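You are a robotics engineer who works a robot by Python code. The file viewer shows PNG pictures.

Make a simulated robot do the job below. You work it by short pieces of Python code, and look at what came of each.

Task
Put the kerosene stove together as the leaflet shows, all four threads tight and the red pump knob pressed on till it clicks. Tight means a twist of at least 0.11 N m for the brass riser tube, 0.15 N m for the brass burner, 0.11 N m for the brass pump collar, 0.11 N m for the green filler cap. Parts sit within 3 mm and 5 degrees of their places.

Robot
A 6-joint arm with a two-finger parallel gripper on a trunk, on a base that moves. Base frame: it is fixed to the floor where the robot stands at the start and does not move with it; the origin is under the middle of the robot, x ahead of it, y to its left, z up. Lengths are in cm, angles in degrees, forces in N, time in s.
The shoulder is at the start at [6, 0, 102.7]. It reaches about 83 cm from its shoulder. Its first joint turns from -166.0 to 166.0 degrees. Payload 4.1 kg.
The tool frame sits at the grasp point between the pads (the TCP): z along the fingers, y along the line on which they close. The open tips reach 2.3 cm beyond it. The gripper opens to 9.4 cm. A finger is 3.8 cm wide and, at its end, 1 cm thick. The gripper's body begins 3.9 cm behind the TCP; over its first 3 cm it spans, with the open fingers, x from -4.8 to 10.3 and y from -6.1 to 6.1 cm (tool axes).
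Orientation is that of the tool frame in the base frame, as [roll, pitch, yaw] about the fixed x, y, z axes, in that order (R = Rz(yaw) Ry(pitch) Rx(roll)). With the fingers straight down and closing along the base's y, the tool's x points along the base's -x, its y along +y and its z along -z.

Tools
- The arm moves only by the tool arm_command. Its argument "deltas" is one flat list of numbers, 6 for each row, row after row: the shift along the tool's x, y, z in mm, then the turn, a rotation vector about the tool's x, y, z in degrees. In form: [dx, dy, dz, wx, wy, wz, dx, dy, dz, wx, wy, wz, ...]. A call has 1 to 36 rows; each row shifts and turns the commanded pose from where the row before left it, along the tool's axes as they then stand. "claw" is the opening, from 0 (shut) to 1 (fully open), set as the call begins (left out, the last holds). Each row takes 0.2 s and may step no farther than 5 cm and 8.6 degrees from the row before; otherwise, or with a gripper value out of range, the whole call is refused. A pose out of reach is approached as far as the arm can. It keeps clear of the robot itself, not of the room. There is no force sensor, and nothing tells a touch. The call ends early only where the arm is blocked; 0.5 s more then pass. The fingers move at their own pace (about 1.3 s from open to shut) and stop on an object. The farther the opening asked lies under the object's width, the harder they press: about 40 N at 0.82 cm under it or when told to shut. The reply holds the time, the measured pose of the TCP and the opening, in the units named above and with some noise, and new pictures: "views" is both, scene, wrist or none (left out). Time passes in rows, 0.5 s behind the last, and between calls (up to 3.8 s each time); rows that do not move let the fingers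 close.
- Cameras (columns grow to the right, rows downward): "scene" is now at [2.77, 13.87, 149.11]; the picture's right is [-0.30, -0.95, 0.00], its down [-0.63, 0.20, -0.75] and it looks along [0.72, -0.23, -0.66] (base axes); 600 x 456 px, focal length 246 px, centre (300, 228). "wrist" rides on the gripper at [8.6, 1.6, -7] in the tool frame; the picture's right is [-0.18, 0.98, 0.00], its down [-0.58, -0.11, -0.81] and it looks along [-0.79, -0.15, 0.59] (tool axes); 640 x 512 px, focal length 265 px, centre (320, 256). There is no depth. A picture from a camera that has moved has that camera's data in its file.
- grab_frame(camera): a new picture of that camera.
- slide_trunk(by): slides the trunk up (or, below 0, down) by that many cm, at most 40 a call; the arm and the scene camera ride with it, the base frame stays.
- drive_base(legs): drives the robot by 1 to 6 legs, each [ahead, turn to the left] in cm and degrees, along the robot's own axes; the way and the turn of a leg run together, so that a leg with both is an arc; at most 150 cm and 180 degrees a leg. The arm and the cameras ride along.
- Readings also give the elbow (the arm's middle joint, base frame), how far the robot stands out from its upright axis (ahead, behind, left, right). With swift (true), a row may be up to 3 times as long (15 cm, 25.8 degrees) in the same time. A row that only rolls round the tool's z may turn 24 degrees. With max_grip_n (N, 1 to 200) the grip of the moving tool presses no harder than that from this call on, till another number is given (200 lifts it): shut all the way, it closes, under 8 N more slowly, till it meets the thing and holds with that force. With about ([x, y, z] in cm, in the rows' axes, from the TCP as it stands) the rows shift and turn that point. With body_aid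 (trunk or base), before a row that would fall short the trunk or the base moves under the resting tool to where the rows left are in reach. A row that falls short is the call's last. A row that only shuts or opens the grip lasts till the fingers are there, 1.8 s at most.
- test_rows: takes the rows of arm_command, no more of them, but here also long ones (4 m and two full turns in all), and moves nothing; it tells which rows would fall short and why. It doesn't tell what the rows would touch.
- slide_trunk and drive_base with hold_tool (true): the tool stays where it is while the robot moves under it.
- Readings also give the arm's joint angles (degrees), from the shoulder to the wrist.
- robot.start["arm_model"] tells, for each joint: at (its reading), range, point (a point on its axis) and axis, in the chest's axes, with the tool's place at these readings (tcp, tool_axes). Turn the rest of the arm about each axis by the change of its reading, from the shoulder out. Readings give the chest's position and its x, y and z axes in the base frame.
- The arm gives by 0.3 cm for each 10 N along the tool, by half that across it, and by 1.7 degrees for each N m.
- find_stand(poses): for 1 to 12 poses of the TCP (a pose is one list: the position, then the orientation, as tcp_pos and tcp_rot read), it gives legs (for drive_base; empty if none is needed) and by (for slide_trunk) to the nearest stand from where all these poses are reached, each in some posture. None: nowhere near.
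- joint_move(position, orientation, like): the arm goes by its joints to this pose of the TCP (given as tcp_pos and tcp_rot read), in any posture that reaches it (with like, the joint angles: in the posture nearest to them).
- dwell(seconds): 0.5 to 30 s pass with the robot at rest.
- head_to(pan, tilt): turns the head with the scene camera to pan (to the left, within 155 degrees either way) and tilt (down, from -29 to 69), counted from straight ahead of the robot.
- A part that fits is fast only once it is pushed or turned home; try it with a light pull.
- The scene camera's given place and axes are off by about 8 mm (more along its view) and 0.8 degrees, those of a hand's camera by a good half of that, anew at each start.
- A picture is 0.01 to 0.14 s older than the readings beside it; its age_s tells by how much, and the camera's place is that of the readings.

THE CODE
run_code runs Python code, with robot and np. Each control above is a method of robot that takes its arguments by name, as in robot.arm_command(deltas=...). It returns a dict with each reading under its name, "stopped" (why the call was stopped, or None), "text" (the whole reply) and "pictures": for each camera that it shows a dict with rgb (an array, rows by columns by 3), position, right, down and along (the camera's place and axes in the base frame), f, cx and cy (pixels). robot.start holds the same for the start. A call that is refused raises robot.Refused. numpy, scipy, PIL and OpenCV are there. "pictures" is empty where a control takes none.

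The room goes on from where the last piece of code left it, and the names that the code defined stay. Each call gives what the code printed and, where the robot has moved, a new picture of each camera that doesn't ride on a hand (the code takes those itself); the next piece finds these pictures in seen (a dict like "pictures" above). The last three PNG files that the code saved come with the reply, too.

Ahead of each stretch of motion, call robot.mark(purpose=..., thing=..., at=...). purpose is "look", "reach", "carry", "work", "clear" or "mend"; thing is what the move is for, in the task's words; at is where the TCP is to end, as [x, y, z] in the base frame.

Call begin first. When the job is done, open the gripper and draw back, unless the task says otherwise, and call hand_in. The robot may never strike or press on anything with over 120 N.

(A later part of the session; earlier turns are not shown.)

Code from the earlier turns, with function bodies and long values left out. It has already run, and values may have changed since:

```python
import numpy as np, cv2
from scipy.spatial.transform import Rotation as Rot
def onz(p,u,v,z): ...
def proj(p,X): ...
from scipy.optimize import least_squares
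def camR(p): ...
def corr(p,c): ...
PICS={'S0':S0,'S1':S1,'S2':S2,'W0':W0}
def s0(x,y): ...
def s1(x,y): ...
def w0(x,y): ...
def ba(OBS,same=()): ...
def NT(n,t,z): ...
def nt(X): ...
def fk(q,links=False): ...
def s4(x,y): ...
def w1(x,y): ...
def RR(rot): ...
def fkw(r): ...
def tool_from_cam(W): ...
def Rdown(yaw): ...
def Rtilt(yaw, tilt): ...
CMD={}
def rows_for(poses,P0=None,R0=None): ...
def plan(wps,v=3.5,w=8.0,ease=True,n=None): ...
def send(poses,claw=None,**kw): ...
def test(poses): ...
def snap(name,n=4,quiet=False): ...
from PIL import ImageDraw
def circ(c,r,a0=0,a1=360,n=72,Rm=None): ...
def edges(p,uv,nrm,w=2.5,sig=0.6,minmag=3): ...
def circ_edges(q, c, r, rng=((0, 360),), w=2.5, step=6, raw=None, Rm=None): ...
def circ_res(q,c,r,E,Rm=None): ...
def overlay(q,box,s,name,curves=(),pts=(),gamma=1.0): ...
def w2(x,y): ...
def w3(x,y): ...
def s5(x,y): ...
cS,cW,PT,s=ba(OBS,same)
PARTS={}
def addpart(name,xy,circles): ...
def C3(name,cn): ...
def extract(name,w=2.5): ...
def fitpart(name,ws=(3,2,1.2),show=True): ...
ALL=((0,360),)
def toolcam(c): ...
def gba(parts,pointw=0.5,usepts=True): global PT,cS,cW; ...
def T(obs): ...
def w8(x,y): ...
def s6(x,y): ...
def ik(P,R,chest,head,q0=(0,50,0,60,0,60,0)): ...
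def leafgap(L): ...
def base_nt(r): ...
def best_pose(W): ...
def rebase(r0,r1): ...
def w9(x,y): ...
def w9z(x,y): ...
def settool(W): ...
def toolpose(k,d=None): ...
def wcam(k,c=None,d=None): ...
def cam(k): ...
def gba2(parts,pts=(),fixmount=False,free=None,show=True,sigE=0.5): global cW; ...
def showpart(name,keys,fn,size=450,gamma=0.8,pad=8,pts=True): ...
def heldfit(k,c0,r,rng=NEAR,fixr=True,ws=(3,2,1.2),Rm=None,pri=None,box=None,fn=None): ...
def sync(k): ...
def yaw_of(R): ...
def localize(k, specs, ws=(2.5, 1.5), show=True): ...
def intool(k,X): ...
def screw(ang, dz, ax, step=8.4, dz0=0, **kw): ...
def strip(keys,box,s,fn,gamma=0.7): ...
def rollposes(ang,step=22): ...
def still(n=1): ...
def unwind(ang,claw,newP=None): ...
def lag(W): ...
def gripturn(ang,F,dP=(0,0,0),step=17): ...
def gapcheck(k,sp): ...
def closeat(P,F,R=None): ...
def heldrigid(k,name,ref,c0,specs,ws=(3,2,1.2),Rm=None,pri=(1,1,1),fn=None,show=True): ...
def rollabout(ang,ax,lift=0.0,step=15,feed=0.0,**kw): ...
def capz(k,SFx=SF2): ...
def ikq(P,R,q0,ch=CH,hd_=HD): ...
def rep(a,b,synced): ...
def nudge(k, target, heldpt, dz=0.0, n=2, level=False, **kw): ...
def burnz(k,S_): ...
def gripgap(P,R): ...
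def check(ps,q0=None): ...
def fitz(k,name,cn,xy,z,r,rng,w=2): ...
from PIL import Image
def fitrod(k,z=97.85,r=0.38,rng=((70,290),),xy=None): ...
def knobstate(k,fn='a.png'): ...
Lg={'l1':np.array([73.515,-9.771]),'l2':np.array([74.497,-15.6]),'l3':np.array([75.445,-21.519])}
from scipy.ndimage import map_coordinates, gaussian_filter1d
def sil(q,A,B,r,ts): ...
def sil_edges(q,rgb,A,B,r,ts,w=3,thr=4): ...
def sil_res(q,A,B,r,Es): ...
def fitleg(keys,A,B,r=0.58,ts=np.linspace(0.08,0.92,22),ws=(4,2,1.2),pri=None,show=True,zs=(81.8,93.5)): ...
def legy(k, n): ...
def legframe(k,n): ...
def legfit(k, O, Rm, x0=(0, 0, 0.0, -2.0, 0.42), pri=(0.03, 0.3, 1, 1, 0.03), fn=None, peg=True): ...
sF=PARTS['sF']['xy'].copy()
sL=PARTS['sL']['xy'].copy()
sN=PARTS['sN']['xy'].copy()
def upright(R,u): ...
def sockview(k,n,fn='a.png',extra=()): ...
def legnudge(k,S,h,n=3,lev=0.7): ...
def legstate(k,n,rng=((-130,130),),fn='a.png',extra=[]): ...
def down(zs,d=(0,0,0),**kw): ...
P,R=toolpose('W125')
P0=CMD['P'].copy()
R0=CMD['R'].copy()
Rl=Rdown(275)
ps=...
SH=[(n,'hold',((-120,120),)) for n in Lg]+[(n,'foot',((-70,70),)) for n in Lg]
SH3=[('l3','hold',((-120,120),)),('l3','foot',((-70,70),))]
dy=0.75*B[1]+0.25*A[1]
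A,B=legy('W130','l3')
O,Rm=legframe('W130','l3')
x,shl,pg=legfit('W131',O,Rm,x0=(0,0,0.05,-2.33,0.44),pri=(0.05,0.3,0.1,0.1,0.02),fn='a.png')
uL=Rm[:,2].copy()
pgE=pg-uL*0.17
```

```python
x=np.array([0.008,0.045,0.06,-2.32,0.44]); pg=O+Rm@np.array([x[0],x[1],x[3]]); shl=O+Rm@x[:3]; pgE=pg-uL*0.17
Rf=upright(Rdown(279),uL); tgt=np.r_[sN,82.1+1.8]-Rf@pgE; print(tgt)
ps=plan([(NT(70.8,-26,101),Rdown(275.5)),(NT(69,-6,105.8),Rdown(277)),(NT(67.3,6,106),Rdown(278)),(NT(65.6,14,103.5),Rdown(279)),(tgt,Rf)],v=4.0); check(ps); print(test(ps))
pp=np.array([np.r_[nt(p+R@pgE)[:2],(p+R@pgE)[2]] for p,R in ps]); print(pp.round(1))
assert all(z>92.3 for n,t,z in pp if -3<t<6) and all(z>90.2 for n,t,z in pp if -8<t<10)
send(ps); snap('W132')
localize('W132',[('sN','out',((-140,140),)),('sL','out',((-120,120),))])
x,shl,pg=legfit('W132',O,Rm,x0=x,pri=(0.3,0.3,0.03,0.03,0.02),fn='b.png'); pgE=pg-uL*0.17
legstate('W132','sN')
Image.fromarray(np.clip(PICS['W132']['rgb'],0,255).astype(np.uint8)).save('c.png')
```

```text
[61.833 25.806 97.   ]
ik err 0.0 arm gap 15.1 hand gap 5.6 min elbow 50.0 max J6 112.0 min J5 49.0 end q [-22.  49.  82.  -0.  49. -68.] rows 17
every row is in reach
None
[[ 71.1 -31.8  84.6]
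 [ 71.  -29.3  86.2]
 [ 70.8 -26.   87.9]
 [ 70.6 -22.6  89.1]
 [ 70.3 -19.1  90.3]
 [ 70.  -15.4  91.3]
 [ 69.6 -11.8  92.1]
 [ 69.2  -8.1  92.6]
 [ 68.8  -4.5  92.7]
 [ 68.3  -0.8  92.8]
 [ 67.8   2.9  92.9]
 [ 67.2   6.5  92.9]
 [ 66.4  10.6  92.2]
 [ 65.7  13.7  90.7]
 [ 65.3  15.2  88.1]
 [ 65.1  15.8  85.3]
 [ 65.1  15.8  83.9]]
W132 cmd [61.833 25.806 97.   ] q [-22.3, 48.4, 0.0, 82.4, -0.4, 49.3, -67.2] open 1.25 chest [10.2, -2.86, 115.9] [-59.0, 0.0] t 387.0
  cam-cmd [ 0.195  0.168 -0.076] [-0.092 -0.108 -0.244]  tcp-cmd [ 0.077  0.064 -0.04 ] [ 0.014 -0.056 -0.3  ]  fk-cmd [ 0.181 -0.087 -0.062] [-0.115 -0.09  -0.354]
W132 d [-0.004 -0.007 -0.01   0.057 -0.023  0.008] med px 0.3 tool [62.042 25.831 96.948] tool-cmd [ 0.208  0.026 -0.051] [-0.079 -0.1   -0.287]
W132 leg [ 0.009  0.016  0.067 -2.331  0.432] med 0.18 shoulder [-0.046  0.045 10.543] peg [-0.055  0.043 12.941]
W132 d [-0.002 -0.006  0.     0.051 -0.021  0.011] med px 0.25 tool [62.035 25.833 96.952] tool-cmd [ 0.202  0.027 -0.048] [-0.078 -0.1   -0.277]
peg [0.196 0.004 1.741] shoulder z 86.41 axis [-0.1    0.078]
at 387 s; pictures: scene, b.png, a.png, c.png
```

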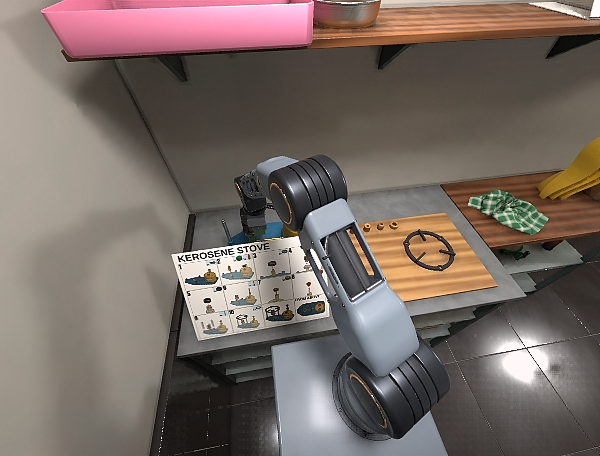

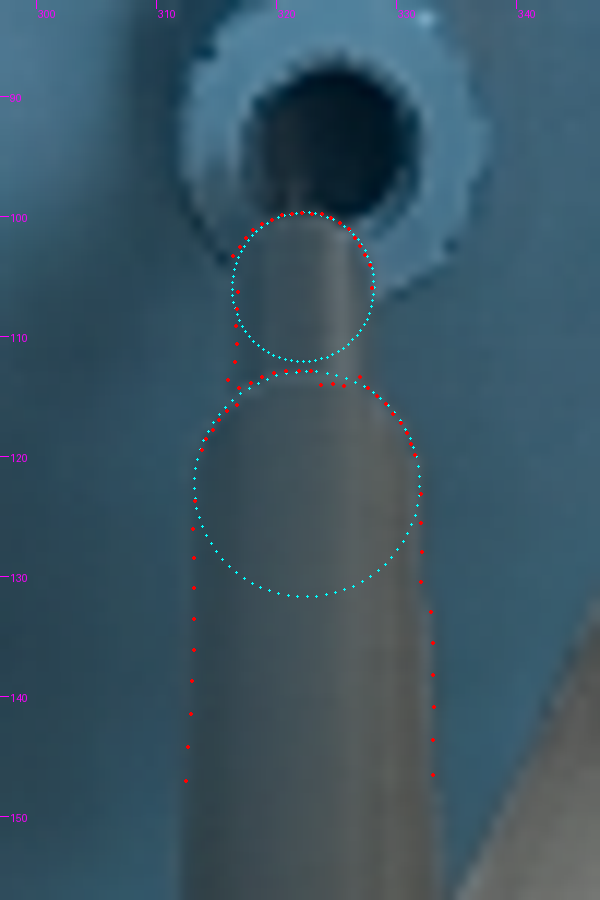

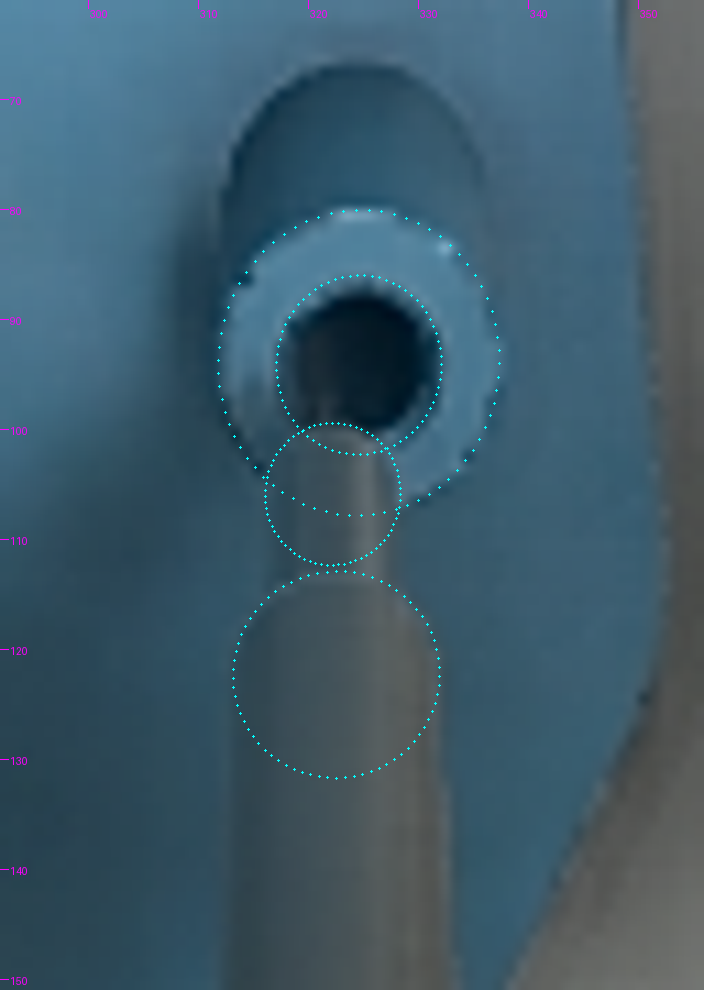

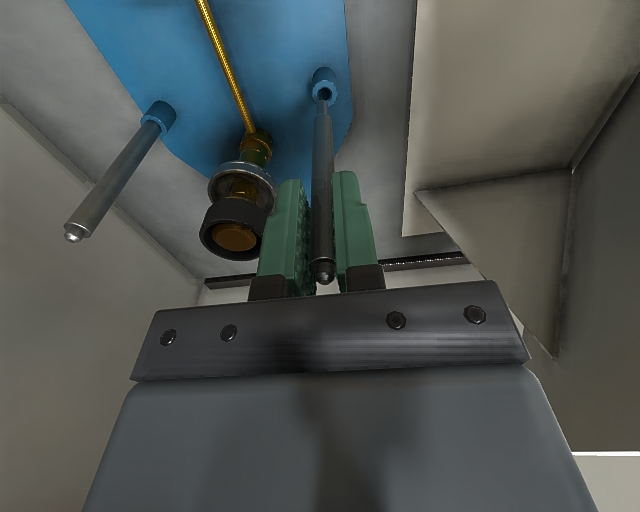

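```python
legnudge('W132',sN+[0.03,0],0.25,lev=0.0); snap('W133'); legstate('W133','sN',extra=[('sF','out',((-100,100),))])
```

```text
nudge [-0.166 -0.004 -1.491] [0. 0. 0.]
W133 cmd [61.667 25.801 95.509] q [-22.5, 49.7, 0.0, 82.9, -0.4, 47.4, -67.0] open 1.25 chest [10.2, -2.86, 115.9] [-59.0, 0.0] t 388.0
  cam-cmd [ 0.086  0.092 -0.097] [-0.173 -0.048 -0.323]  tcp-cmd [ 0.033 -0.011 -0.069] [ 0.014 -0.056 -0.3  ]  fk-cmd [ 0.09  -0.018 -0.026] [-0.055 -0.172 -0.344]
W133 d [ 0.002 -0.009 -0.008  0.052  0.016  0.064] med px 0.15 tool [61.789 25.838 95.509] tool-cmd [ 0.121  0.037 -0.   ] [-0.109 -0.083 -0.331]
peg [-0.054  0.002  0.298] shoulder z 84.97 axis [-0.083  0.11 ]
at 388 s; pictures: scene, a.png
```

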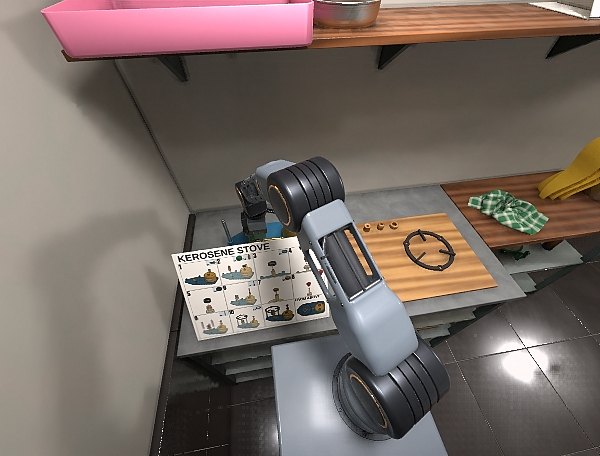

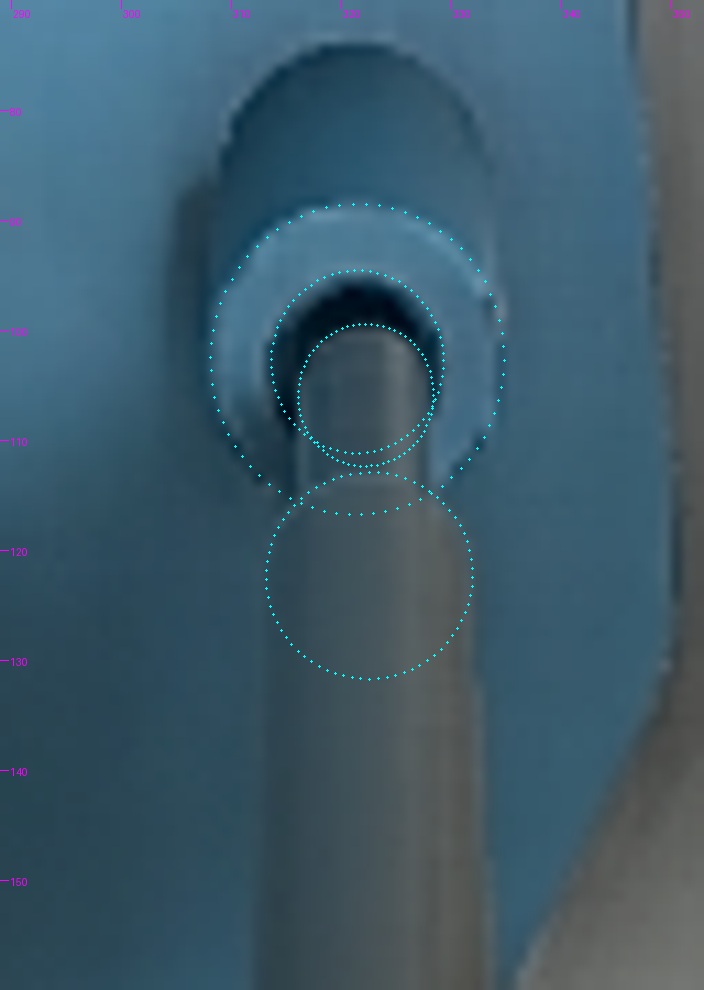

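```python
ex=[('sF','out',((-100,100),))]
down((0.1,0.3,0.55,0.85,1.2),(0.04,0.0,0)); snap('W134'); legstate('W134','sN',extra=ex)
P,R=toolpose('W134')
if P[2]-CMD['P'][2]<0.18:
    h=(P+R@shl)[2]-82.1+0.25; e=(P+R@pgE)[:2]-sN
    down(np.array([0.25,0.55,0.8,0.93,1.0])*h,np.r_[-0.5*e,0]); snap('W135'); legstate('W135','sN',rng=((-110,110),),fn='b.png',extra=ex)
    legfit('W135',O,Rm,x0=x,pri=(0.3,0.3,0.03,0.03,0.02),peg=False)
```

```text
W134 cmd [61.707 25.801 94.309] q [-22.4, 51.2, 0.0, 82.5, -0.5, 46.4, -67.1] open 1.25 chest [10.2, -2.87, 115.9] [-59.0, 0.0] t 389.3
  cam-cmd [ 0.102 -0.041 -0.029] [-0.118 -0.101 -0.255]  tcp-cmd [ 0.013 -0.061  0.031] [ 0.03  -0.155 -0.3  ]  fk-cmd [ 0.13  -0.111 -0.033] [-0.16  -0.121 -0.269]
W134 d [ 0.009 -0.003 -0.022  0.065  0.091  0.07 ] med px 0.17 tool [61.854 25.821 94.369] tool-cmd [0.147 0.02  0.06 ] [-0.088 -0.119 -0.289]
peg [ 0.02  -0.01  -0.842] shoulder z 83.83 axis [-0.118  0.088]
W135 cmd [61.697 25.806 92.333] q [-22.5, 53.1, 0.0, 82.2, -0.7, 44.7, -66.8] open 1.25 chest [10.16, -2.9, 115.92] [-59.0, 0.0] t 390.5
  cam-cmd [0.11  0.094 0.237] [-0.197 -0.311 -0.336]  tcp-cmd [ 0.053 -0.106  0.427] [-0.137 -0.383 -0.298]  fk-cmd [ 0.07  -0.107  0.362] [-0.201 -0.301 -0.322]
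W135 d [ 0.008 -0.003 -0.011  0.045  0.092  0.064] med px 0.1 tool [61.82  25.859 92.739] tool-cmd [0.122 0.053 0.406] [-0.178 -0.326 -0.337]
peg [ 0.032  0.007 -2.472] shoulder z 82.2 axis [-0.325  0.179]
W135 leg [-0.008  0.041  0.067 -2.331  0.432] med 0.1 shoulder [-0.063  0.02  10.542] peg [-0.072  0.018 12.94 ]
at 391 s; pictures: scene, a.png, b.png
```

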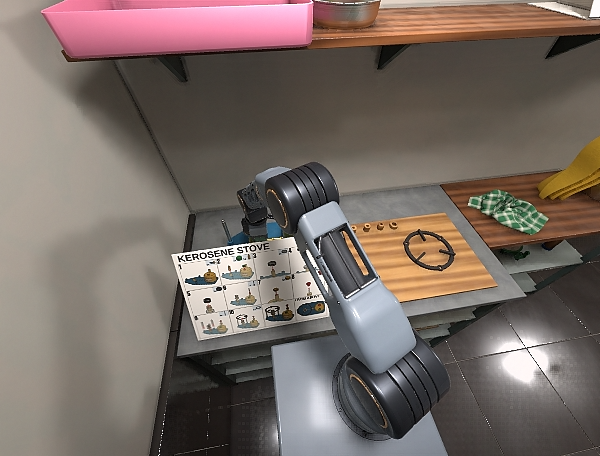

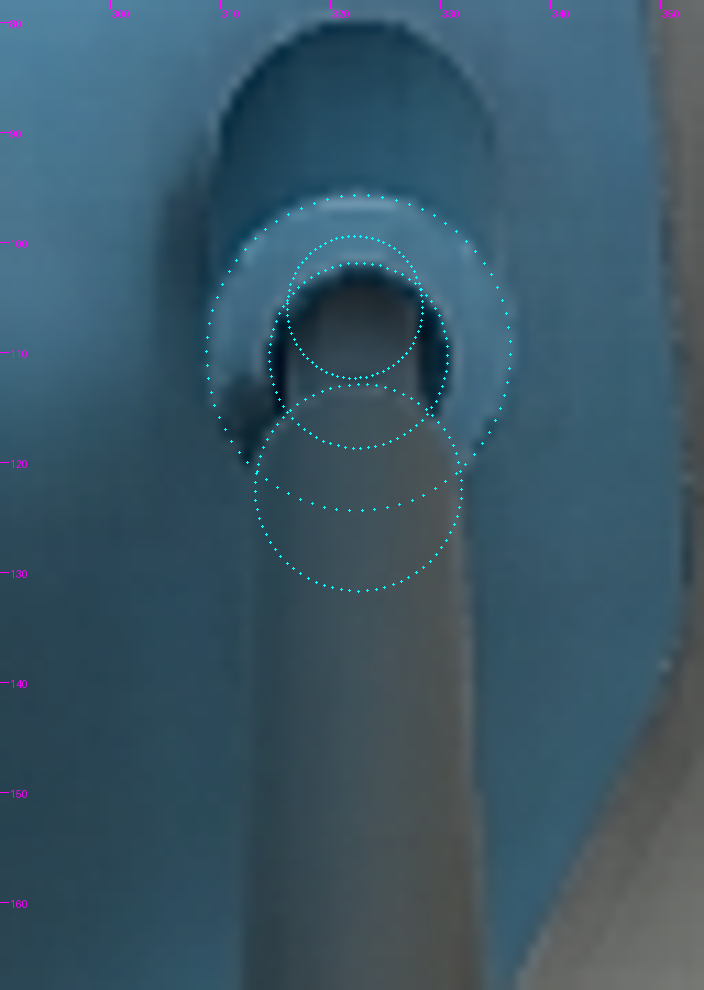

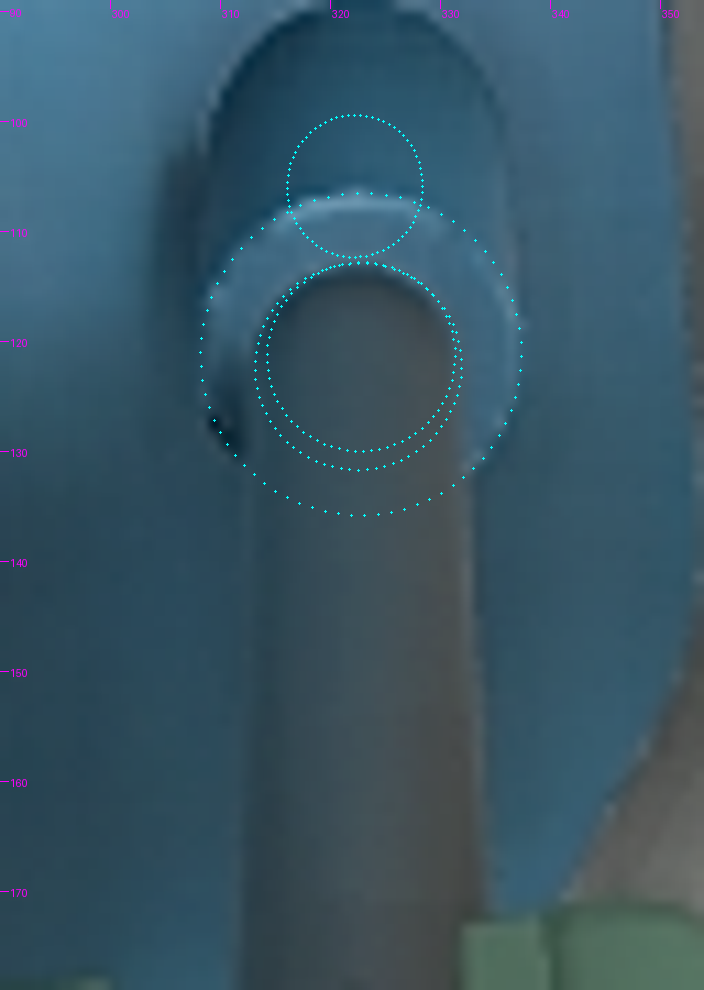

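```python
G=PARTS['grate']; print(G['xy'],G['c'],[s[0] for s in G['spec']],PT.get('g1'),PT.get('g3'))
def ortho(k,c,z,h=12,s=30):
    q=cam(k); g=np.arange(-h,h,1/s)+0.5/s; X=np.stack([c[0]-g[:,None]+0*g[None],c[1]-g[None]+0*g[:,None],z+0*g[:,None]+0*g[None]],-1)
    uv=proj(q,X.reshape(-1,3)); ok=((X.reshape(-1,3)-q['position'])@q['along']>0)
    im=np.stack([map_coordinates(PICS[k]['rgb'][...,i].astype(float),[uv[:,1]-0.5,uv[:,0]-0.5],order=1) for i in range(3)],-1)*ok[:,None]
    im=Image.fromarray((255*np.clip(im/255,0,1)**0.65).astype(np.uint8).reshape(len(g),len(g),3)); d=ImageDraw.Draw(im); d.text((3,3),k,fill=(255,0,255)); return im
ks=[]
for k in PICS:
    if k[0]!='W': continue
    q=cam(k); X=np.r_[G['xy'],80.]; dd=X-q['position']; uv=proj(q,X[None])[0]
    if dd@q['along']>0 and -50<uv[0]<690 and -50<uv[1]<330 and np.linalg.norm(dd)<50: ks.append((k,uv.round(0).tolist(),np.linalg.norm(dd).round(0)))
print(ks)
```

```text
[ 64.165 -38.305] {'out': [np.float64(80.00886828904417), np.float64(9.177135147398719)], 'in': [np.float64(80.02407873938247), np.float64(7.79674270460472)]} ['W0', 'W2', 'W3', 'W0', 'W2', 'W8', 'W9', 'W8'] [ 55.78  -39.813  79.821] [ 69.586 -44.833  79.954]
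[('W3', [400.0, -26.0], np.float64(27.0)), ('W62', [319.0, 280.0], np.float64(36.0)), ('W66', [318.0, 315.0], np.float64(31.0)), ('W82', [6.0, 59.0], np.float64(24.0)), ('W98', [51.0, 118.0], np.float64(24.0)), ('W99', [-30.0, 184.0], np.float64(20.0)), ('W100', [-34.0, 185.0], np.float64(20.0))]
at 391 s; pictures: none, as the robot has not moved
```

```python
def sheet(ims,cols,fn):
    w,h=ims[0].size; rows=int(np.ceil(len(ims)/cols)); im=Image.new('RGB',(w*cols,h*rows))
    for i,a in enumerate(ims): im.paste(a,(w*(i%cols),h*(i//cols)))
    im.save(fn)
sheet([ortho(k,G['xy'],80.0,h=11,s=24) for k in ('W0','W2','W82','W98','W99','W101')],3,'a.png')
Image.fromarray(np.clip(PICS['W98']['rgb'],0,255).astype(np.uint8)).crop((0,0,320,300)).resize((1120,1050),Image.BICUBIC).save('b.png')
```

```text
at 391 s; pictures: a.png, b.png
```

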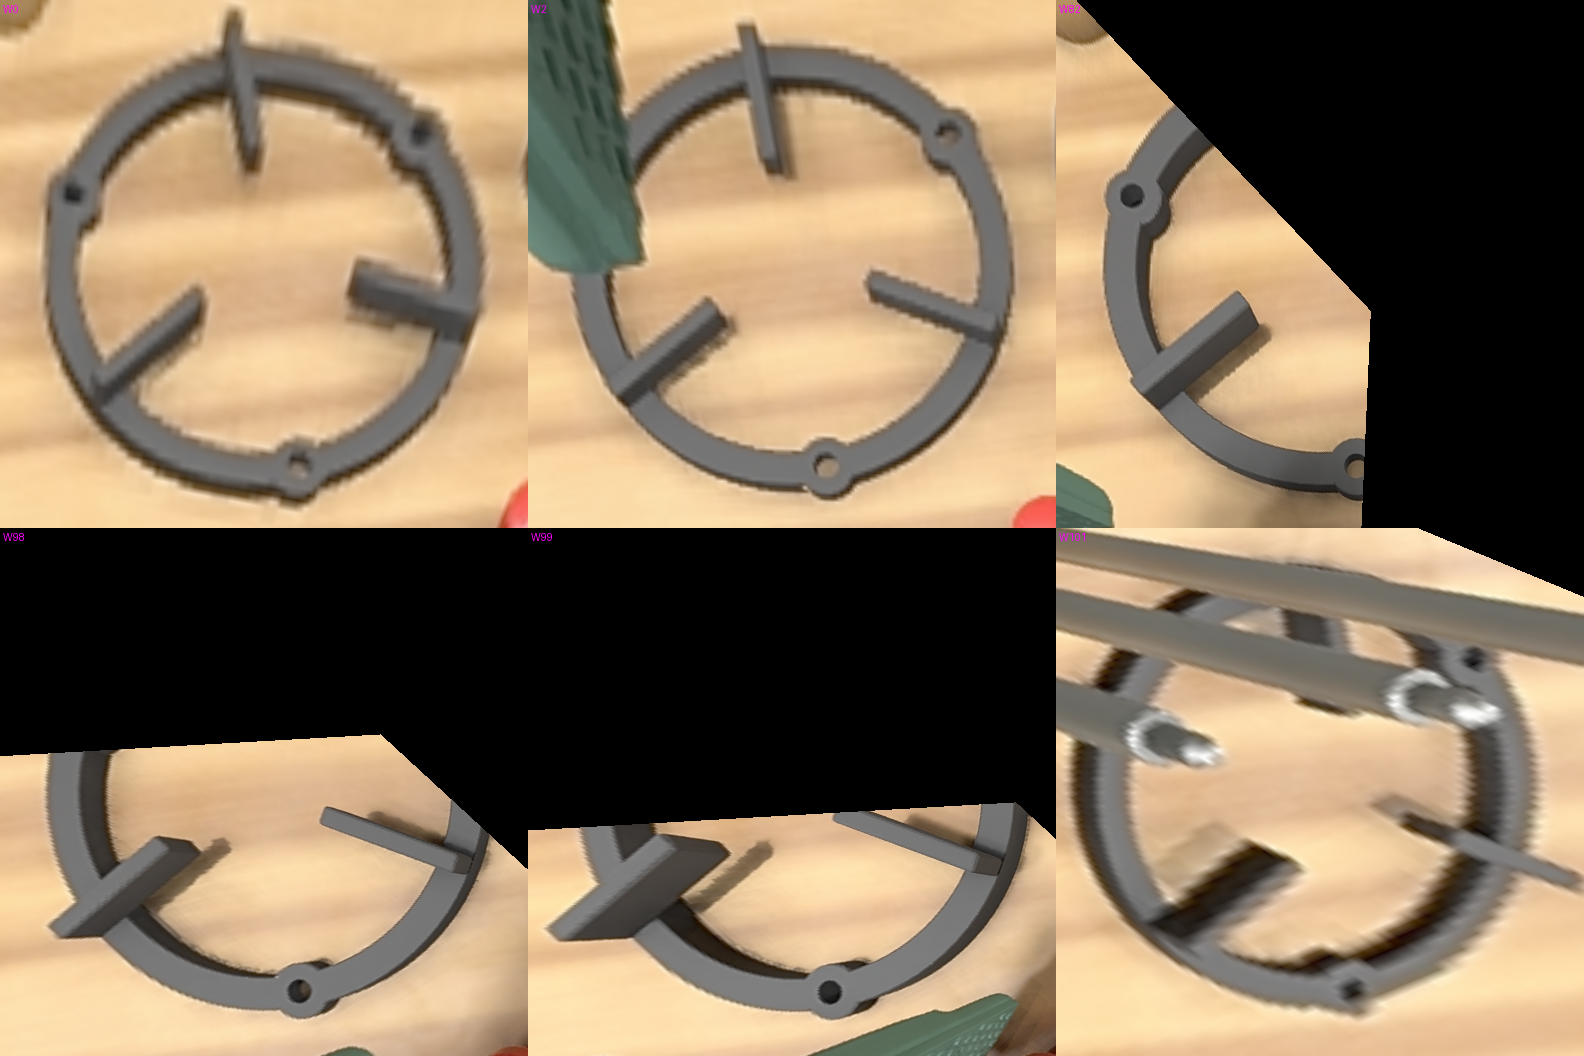

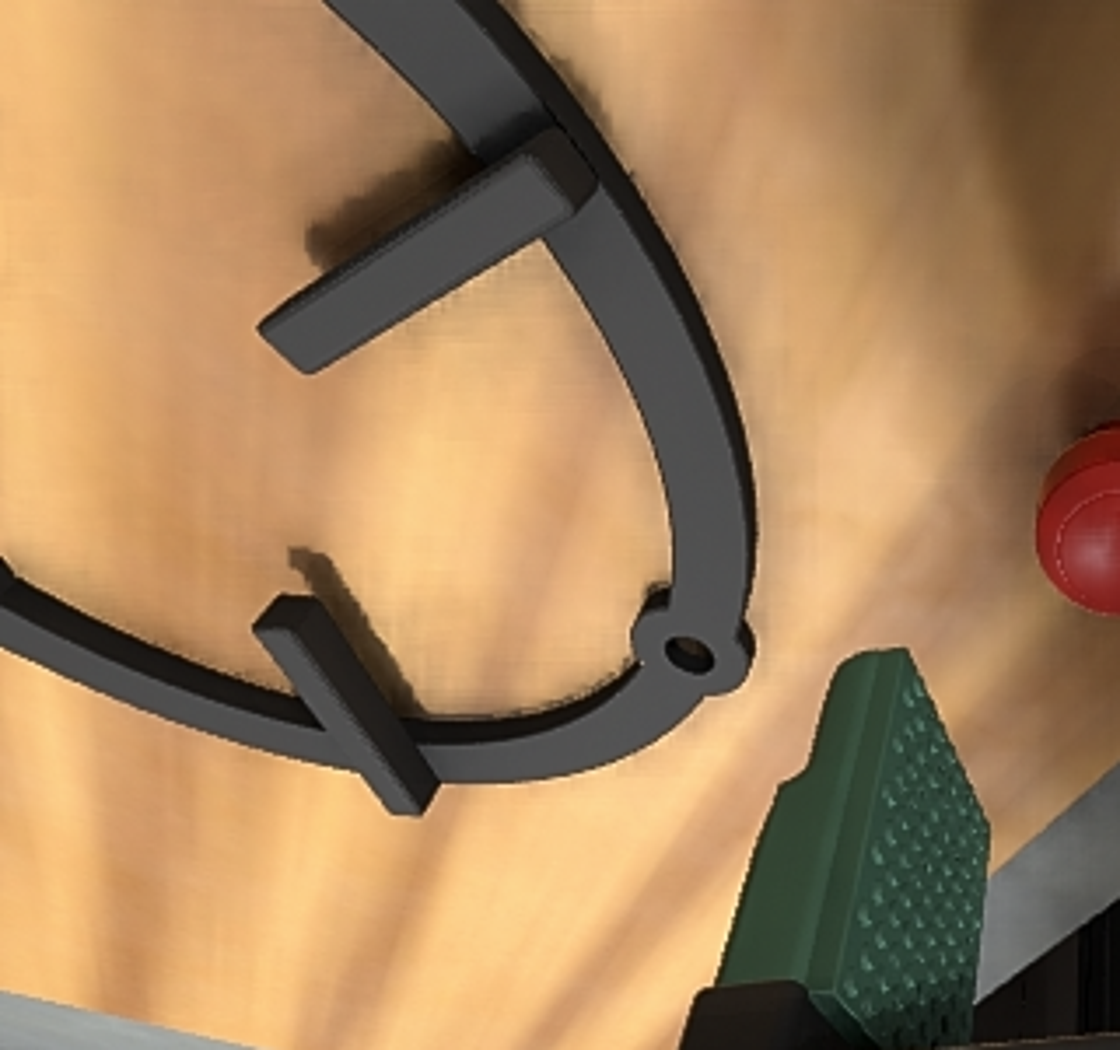

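```python
Gc=G['xy'].copy()
for n,a in (('g1',189.8),('g2',69.8),('g3',309.8)): addpart(n,Gc+8.5*np.array([np.cos(np.radians(a)),np.sin(np.radians(a))]),{'hole':[80.02,0.5]})
PARTS['g1']['spec']=[(k,'hole',ALL) for k in ('W0','W2','W98','W99')]
PARTS['g2']['spec']=[(k,'hole',ALL) for k in ('W0','W82','W83')]
PARTS['g3']['spec']=[(k,'hole',ALL) for k in ('W0','W2')]
for n in ('g1','g2','g3'): fitpart(n,ws=(2,1.5,1.0))
H=np.array([PARTS[n]['xy'] for n in ('g1','g2','g3')]); print(H.mean(0),np.linalg.norm(H-H.mean(0),axis=1),np.degrees(np.arctan2(*(H-H.mean(0)).T[::-1]))%360)
showpart(['g1','g2'],[['W0','W2','W98','W99'],['W0','W82','W83']],'a.png',size=330,pad=10)
U=lambda a: np.array([np.cos(np.radians(a)),np.sin(np.radians(a))])
for a in (249.8,129.8):
    Pg=np.r_[Gc+5.2*U(a),82.0]; print(a,Pg,end=' '); check([(Pg+[0,0,z],Rdown(a)) for z in (6,0)],q0=[50,70,0,50,0,60,-60])
    Pg=np.r_[np.array([68.525,31.045])+5.2*U(a+28.2),96.7]; print(a,Pg,end=' '); check([(Pg+[0,0,z],Rdown(a+28.2)) for z in (8,4,0)],q0=[-20,60,0,60,0,60,-60])
Pg=np.r_[Gc+5.2*U(249.8),82.0]
ps=plan([(CMD['P']+[0,0,10],None),(NT(68,-15,103),Rdown(265)),(Pg+[0,0,6],Rdown(249.8)),(Pg,None)],v=4.5); print(len(ps)); test(ps)
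```

```text
g1 [ 55.805 -39.707] {'hole': [79.895, 0.491]} med px 0.208
g2 [ 66.912 -30.519] {'hole': [80.088, 0.499]} med px 0.144
g3 [ 69.983 -45.045] {'hole': [79.975, 0.676]} med px 0.141
[ 64.233 -38.424] [8.525 8.347 8.769] [188.659  71.279 310.967]
249.8 [ 62.369 -43.185  82.   ] ik err 0.0 arm gap 31.8 hand gap 42.3 min elbow 34.0 max J6 111.0 min J5 59.0 end q [  51.   87.   34.    0.   59. -111.] rows 2
249.8 [69.249 25.896 96.7  ] ik err 0.0 arm gap 18.0 hand gap 12.7 min elbow 58.0 max J6 70.0 min J5 60.0 end q [-19.  61.  59.   0.  60. -70.] rows 3
129.8 [ 60.836 -34.31   82.   ] ik err 0.0 arm gap 32.4 hand gap 27.7 min elbow 69.0 max J6 14.0 min J5 40.0 end q [45. 71. 69.  0. 40. 14.] rows 2
129.8 [63.704 32.993 96.7  ] ik err 0.0 arm gap 16.1 hand gap 1.6 min elbow 62.0 max J6 58.0 min J5 58.0 end q [-27.  59.  63.   0.  58.  58.] rows 3
26
every row is in reach
at 391 s; pictures: scene, a.png
```

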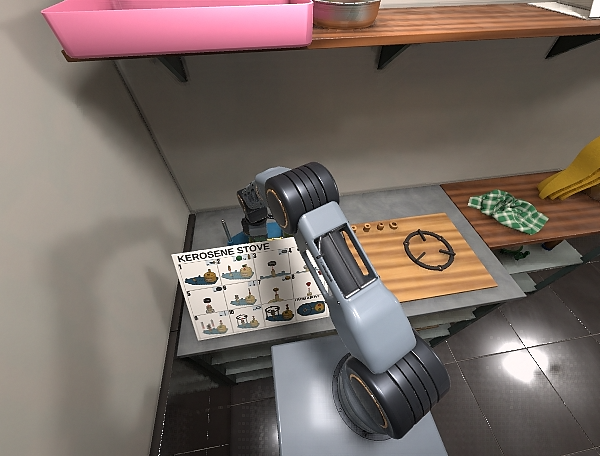

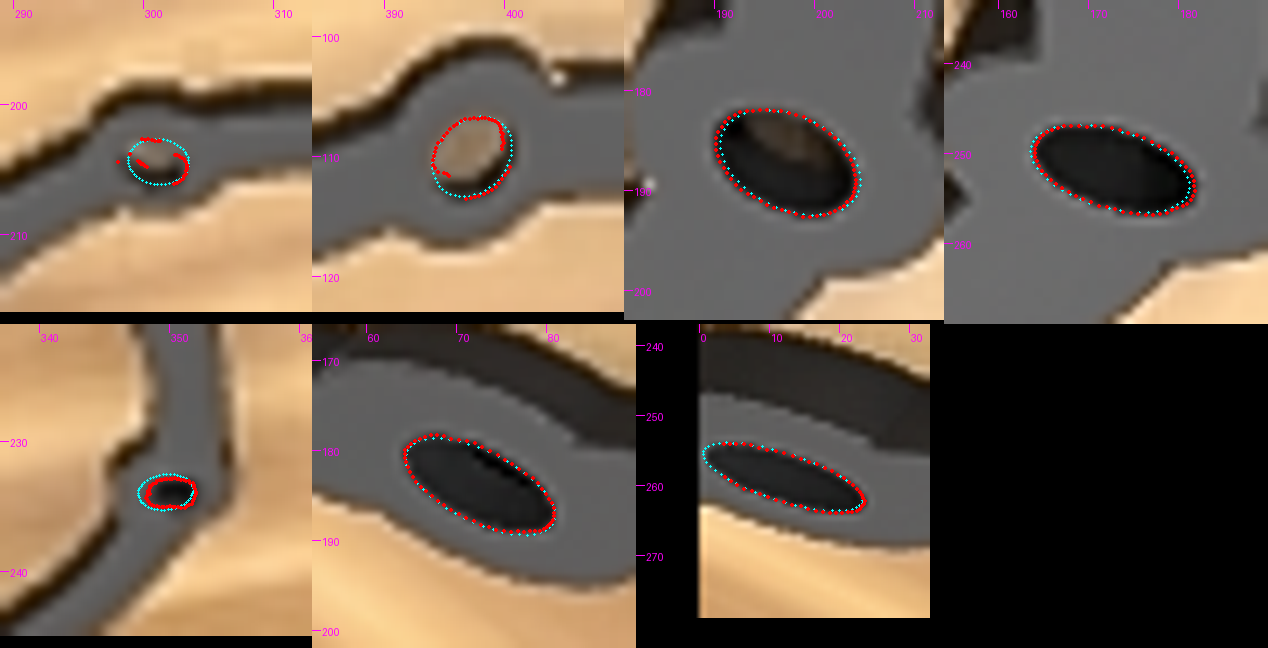

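```python
robot.mark(purpose='clear',thing='third leg',at=[61.7,25.8,98.0])
P0=CMD['P'].copy(); R0=CMD['R'].copy()
send([(P0+[0,0,z],R0) for z in (0.15,0.3,0.35,0.8,2.2,4.0,5.8)],claw=0.36); snap('W136',quiet=True)
Pg=np.r_[Gc+5.2*U(250),82.0]
robot.mark(purpose='reach',thing='grate',at=[float(v) for v in Pg])
ps=plan([(NT(66.2,10,101.3),Rdown(277)),(NT(67,-14,101.5),Rdown(267)),(NT(59,-40,94),Rdown(255)),(Pg+[0,0,5.5],Rdown(250))],v=4.3); check(ps); print(test(ps))
send(ps,claw=0.25); snap('W137')
Image.fromarray(np.clip(PICS['W137']['rgb'],0,255).astype(np.uint8)).crop((0,0,640,330)).resize((1600,825),Image.BICUBIC).save('a.png')
localize('W136',[('sN','out',((-120,120),)),('sF','out',((-100,100),))])
overlay(cam('W136'),(40,40,400,280),4,'b.png',[circ(*C3(n,'out')) for n in ('sN','sF','sL')]+[circ(np.r_[s,93.85],0.635) for s in (sN,sF,sL)],gamma=0.8)
```

```text
ik err 0.0 arm gap 16.8 hand gap 5.8 min elbow 43.0 max J6 112.0 min J5 49.0 end q [  51.   77.   43.    0.   59. -112.] rows 20
every row is in reach
None
W137 cmd [ 62.386 -43.192  87.5  ] q [50.7, 76.9, 0.0, 43.9, 0.1, 59.2, -111.9] open 2.35 chest [10.19, -2.88, 115.9] [-59.0, 0.0] t 396.9
  cam-cmd [-0.111  0.008  0.105] [ 0.052 -0.11   0.049]  tcp-cmd [-0.126 -0.078  0.02 ] [ 0.094 -0.034 -0.   ]  fk-cmd [-0.042 -0.092  0.111] [ 0.065 -0.051  0.033]
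W136 d [ 0.01  -0.015 -0.018  0.079  0.07   0.105] med px 0.17 tool [61.812 25.829 98.085] tool-cmd [ 0.115  0.023 -0.048] [-0.229  0.013  0.006]
at 397 s; pictures: scene, a.png, b.png
```

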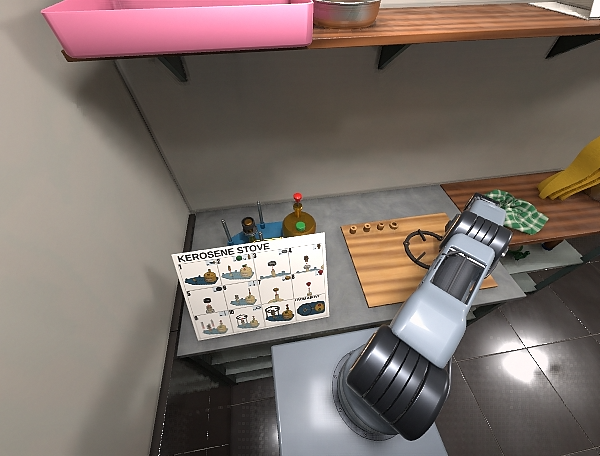

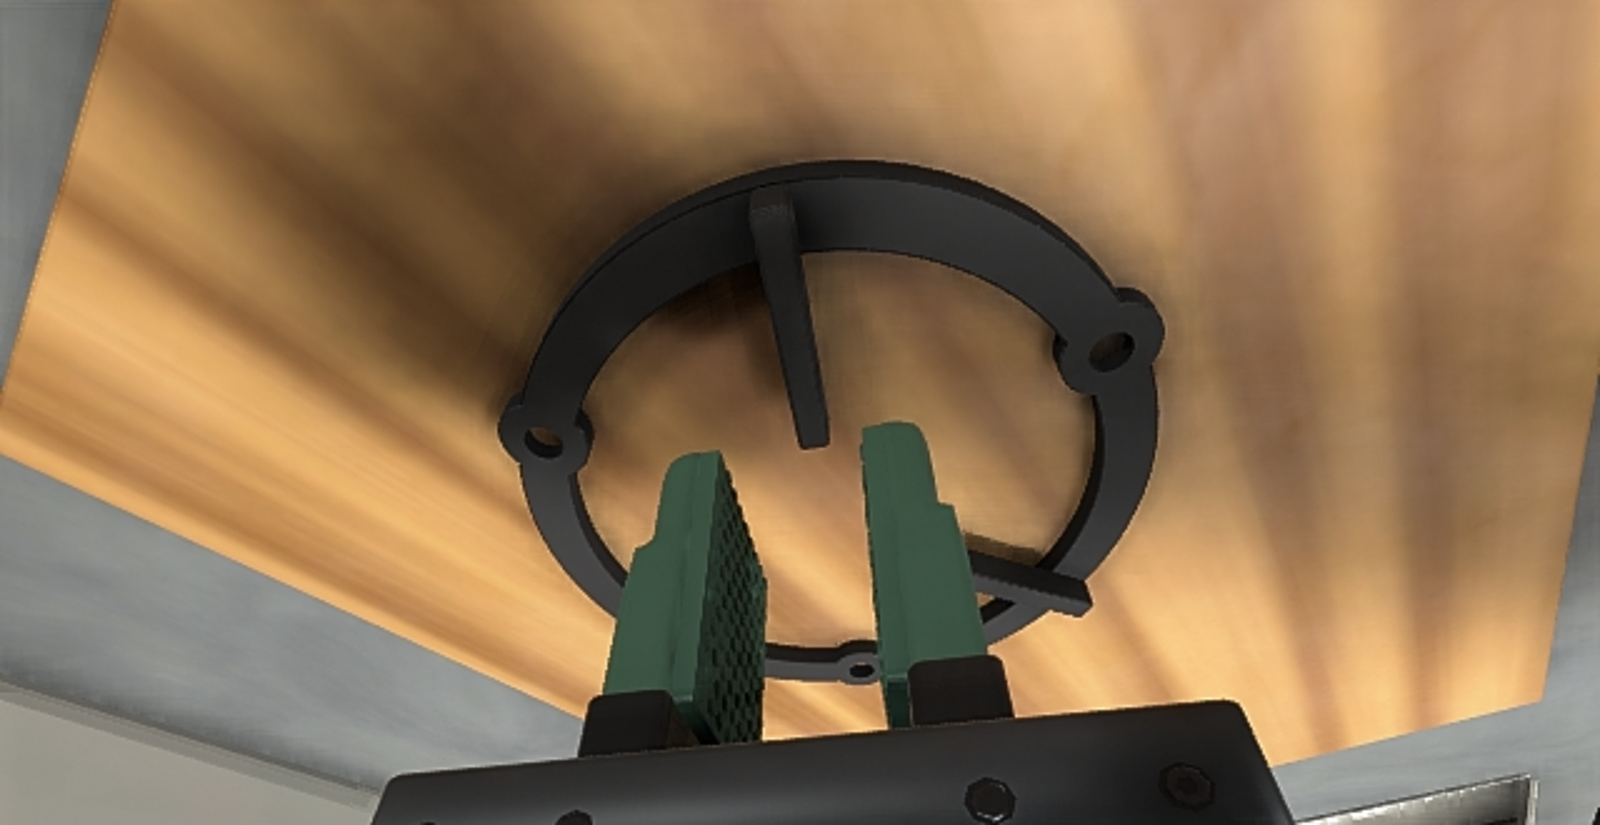

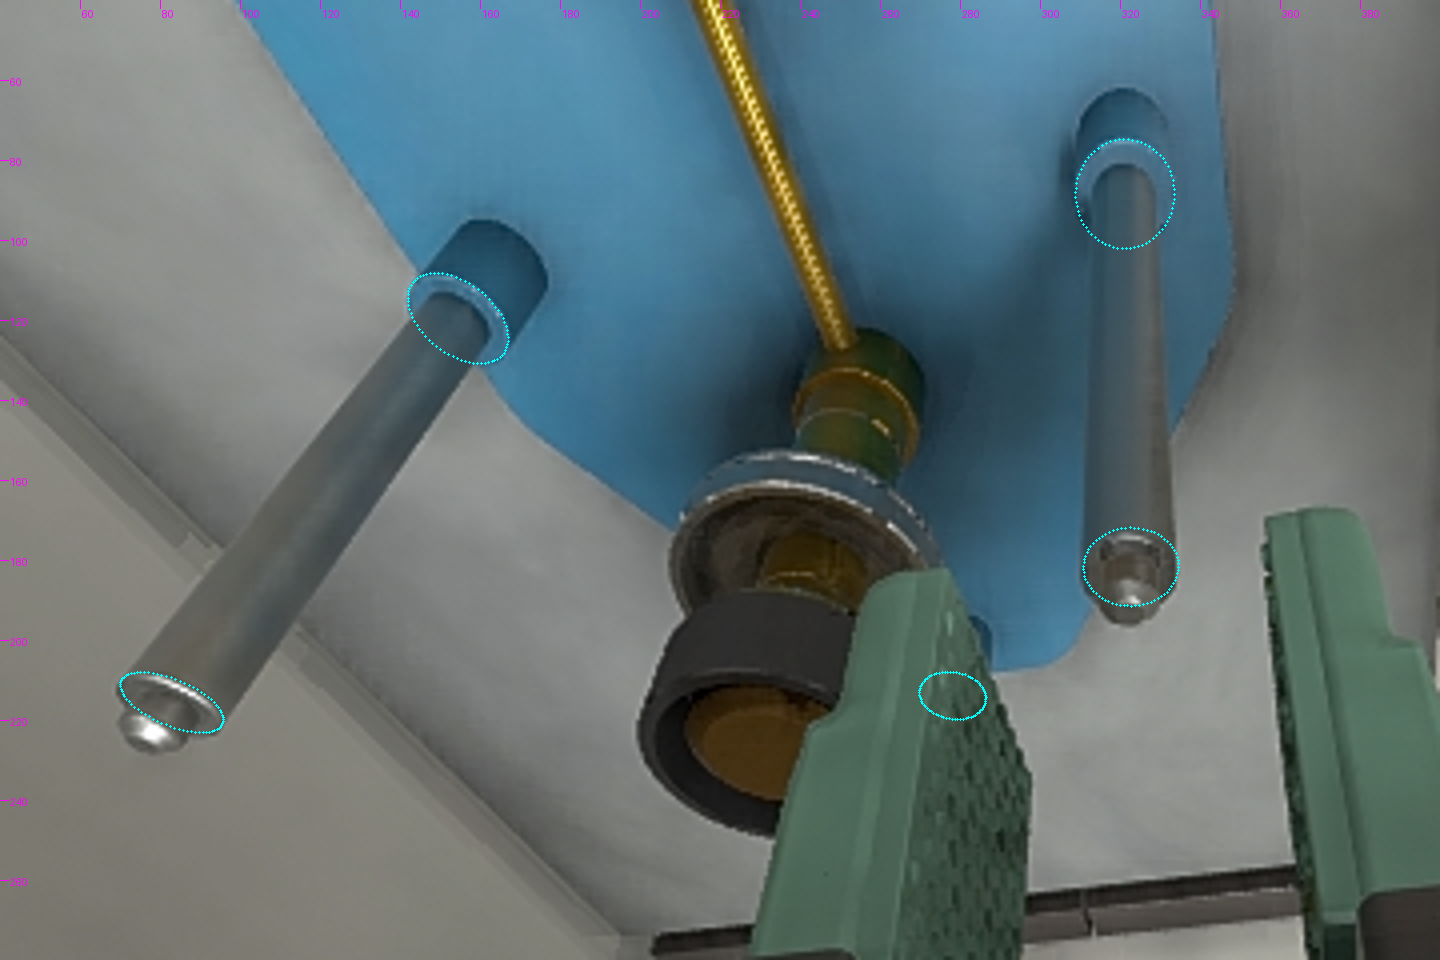

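```python
GM=dict(ri=7.8,ro=9.2,th=0.8,rh=0.5,rb=1.2,Rh=8.5)
def gcurves(gm=None,far=True,third=True):
    g=GM if gm is None else gm; C=[]
    hp=lambda a: np.r_[g['Rh']*U(a),0]
    C.append(('in',np.zeros(3),g['ri'],[(-48,-9),(7,48)]))
    C.append(('ob',np.array([0,0,-g['th']]),g['ro'],[(-42,42)]))
    if far: C.append(('ot',np.zeros(3),g['ro'],[(-108,-74),(76,108)]))
    C.append(('hp',hp(60),g['rh'],[(0,360)])); C.append(('hm',hp(-60),g['rh'],[(0,360)]))
    if third: C.append(('h3',hp(180),g['rh'],[(0,360)]))
    return C
def gedges(q,raw,Pm,Rg,C,w):
    out=[]
    for nm,c,r,rs in C:
        E=[]
        for a0,a1 in rs:
            n=max(3,int((a1-a0)/(12 if r<1 else 2.5))); uv=proj(q,circ(Pm+Rg@c,r,a0,a1,n,Rg)); t=proj(q,circ(Pm+Rg@c,r,a0+0.5,a1+0.5,n,Rg))-uv
            t/=np.linalg.norm(t,axis=1)[:,None]; E.append(edges(raw,uv,np.stack([t[:,1],-t[:,0]],1),w))
        out.append(np.concatenate(E))
    return out
def gres(q,Pm,Rg,C,Es): return np.concatenate([circ_res(q,Pm+Rg@c,r,E,Rg) for (nm,c,r,rs),E in zip(C,Es) if len(E)])
def gfit(q,raw,P0,R0,pri=(1,1,0.05,0.05,0.05,3),ws=(4,2,1.2),fn=None,free=(),box=(170,40,520,300),**kw):
    x=np.r_[np.zeros(6),[GM[f] for f in free]]; x0=x.copy()
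    pose=lambda x:(P0+R0@x[:3],R0@Rot.from_rotvec(np.radians(x[3:6])).as_matrix())
    gm=lambda x:{**GM,**dict(zip(free,x[6:]))}
    for w in ws:
        Es=gedges(q,raw,*pose(x),gcurves(gm(x),**kw),w)
        def f(x):
            e=gres(q,*pose(x),gcurves(gm(x),**kw),Es)/0.3
            return np.r_[np.sign(e)*np.sqrt(np.log1p(e*e)),x[:6]/np.array(pri)*2,(x[6:]-x0[6:])/0.1]
        s=least_squares(f,x); x=s.x
    Pm,Rg=pose(x); print('dx',x,'med px',round(float(np.median(np.abs(gres(q,Pm,Rg,gcurves(gm(x),**kw),Es)))),2),'sd',(2*np.sqrt(np.diag(np.linalg.inv(s.jac.T@s.jac))))[:6])
    if fn: overlay(q,box,4,fn,[circ(Pm+Rg@c,r,a0,a1,20,Rg) for nm,c,r,rs in gcurves(gm(x),**kw) for a0,a1 in rs],[E for E in Es if len(E)],gamma=0.55)
    return Pm,Rg,gm(x)
Rz=lambda a: Rot.from_euler('z',a,degrees=True).as_matrix()
Pm,Rg,gm=gfit(cam('W137'),PICS['W137'],np.r_[Gc,80.0],Rz(249.8),pri=(1,1,0.15,0.05,0.05,3),fn='a.png',free=('ri','ro','th','rh'))
print(Pm,yaw_of(Rg),gm)
```

```text
dx [ 0.015  0.013 -0.085 -0.002  0.016 -0.096  7.794  9.183  0.818  0.504] med px 0.07 sd [0.012 0.005 0.015 0.045 0.044 0.063]
[ 64.172 -38.323  79.915] -110.29615562759844 {'ri': np.float64(7.794341596748962), 'ro': np.float64(9.18335464947278), 'th': np.float64(0.8182956403980635), 'rh': np.float64(0.5039376139628047), 'rb': 1.2, 'Rh': 8.5}
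at 397 s; pictures: a.png
```

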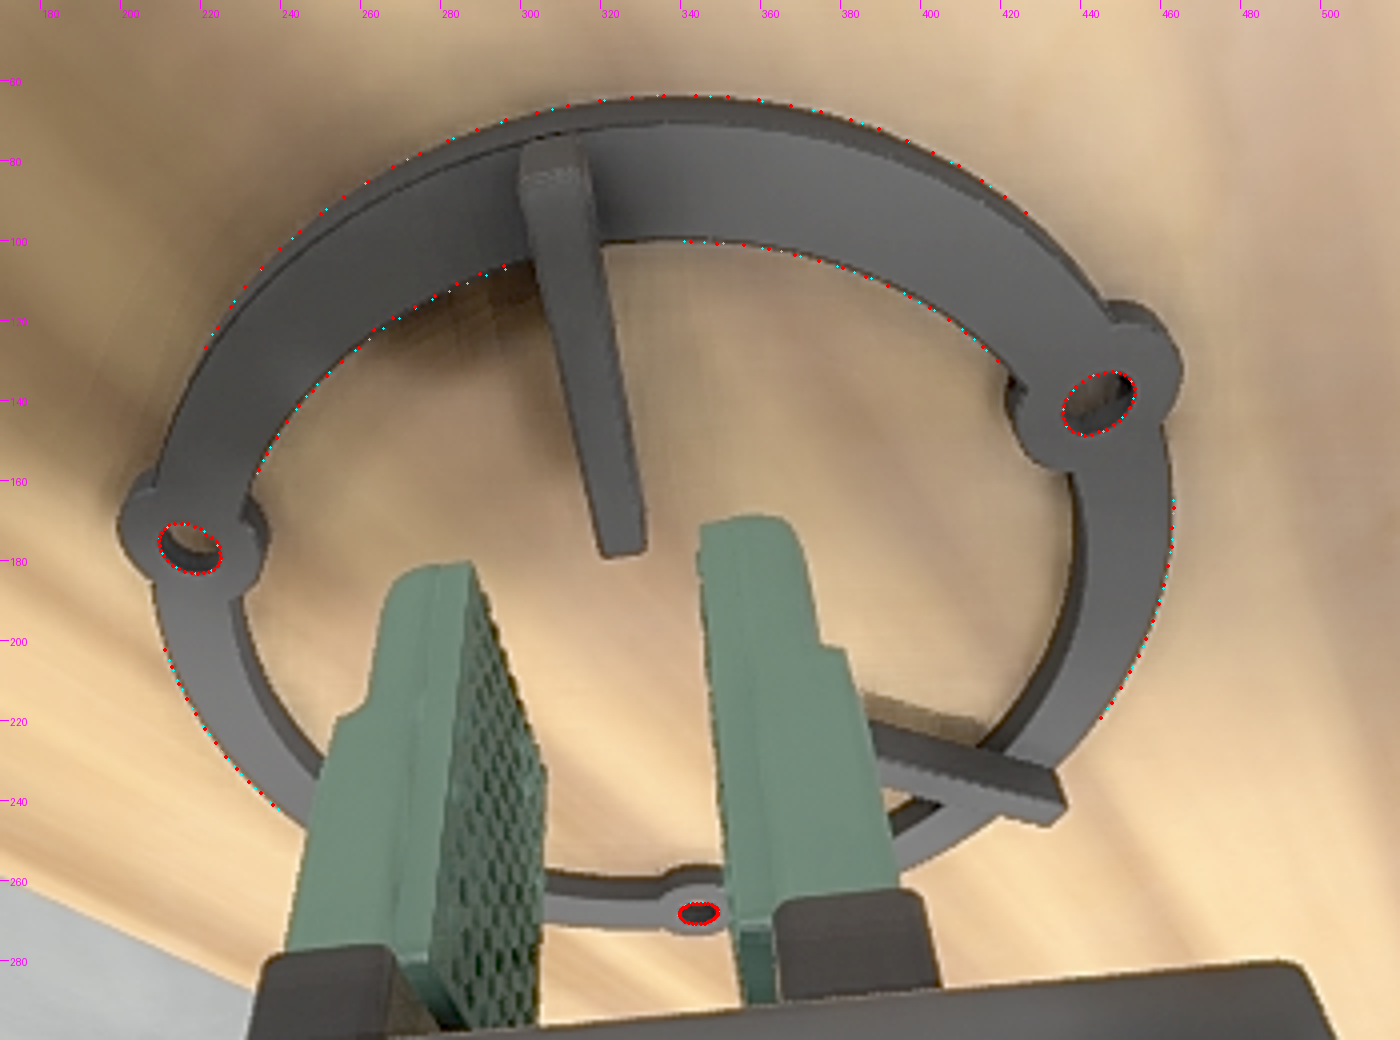

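```python
GM.update(gm)
for z in (80.9,81.1,81.3): print(z,Rg.T@(onz(cam('W137'),326,178.5,z)-Pm),Rg.T@(onz(cam('W137'),308,85,z)-Pm))
P,R=toolpose('W137'); off=P-CMD['P']; print(off, yaw_of(R))
Pg=Pm+Rg@np.array([5.15,0,2.0]); print(Pg)
send(plan([(Pg-off*0.7,Rdown(yaw_of(Rg)))],v=2.2)); snap('W138')
tc=toolcam(cW); P,R=toolpose('W138')
gP,gR,_=gfit(tc|{'rgb':PICS['W138']['rgb']},PICS['W138'],R.T@(Pm-P),R.T@Rg,pri=(1,1,0.5,0.3,0.3,1),fn='a.png',third=False,far=False,box=(150,60,530,300))
print('spoke in tool',gP+gR@np.array([5.15,0,0]),Rot.from_matrix(gR@np.diag([1,-1,-1])).as_rotvec(degrees=True))
```

```text
80.9 [3.586 0.001 0.986] [ 9.053 -0.013  0.988]
81.1 [ 3.738 -0.02   1.186] [ 9.127 -0.034  1.188]
81.3 [ 3.89  -0.041  1.386] [ 9.202 -0.055  1.388]
[-0.093 -0.054  0.079] -109.96376764989027
[ 62.385 -43.154  81.914]
W138 cmd [ 62.45  -43.116  81.858] q [50.6, 87.0, 0.0, 33.9, 0.0, 59.1, -111.8] open 2.35 chest [10.2, -2.89, 115.9] [-59.0, 0.0] t 398.1
  cam-cmd [ 0.023 -0.058  0.118] [-0.063 -0.063  0.396]  tcp-cmd [ 0.08  -0.224  0.142] [-0.     0.     0.296]  fk-cmd [ 0.043 -0.188  0.165] [0.007 0.006 0.38 ]
dx [-0.     0.048  0.025 -0.042  0.05   0.126] med px 0.08 sd [0.007 0.006 0.018 0.141 0.207 0.17 ]
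spoke in tool [-0.074  0.089  2.066] [-0.091 -0.087  0.247]
at 398 s; pictures: scene, a.png
```

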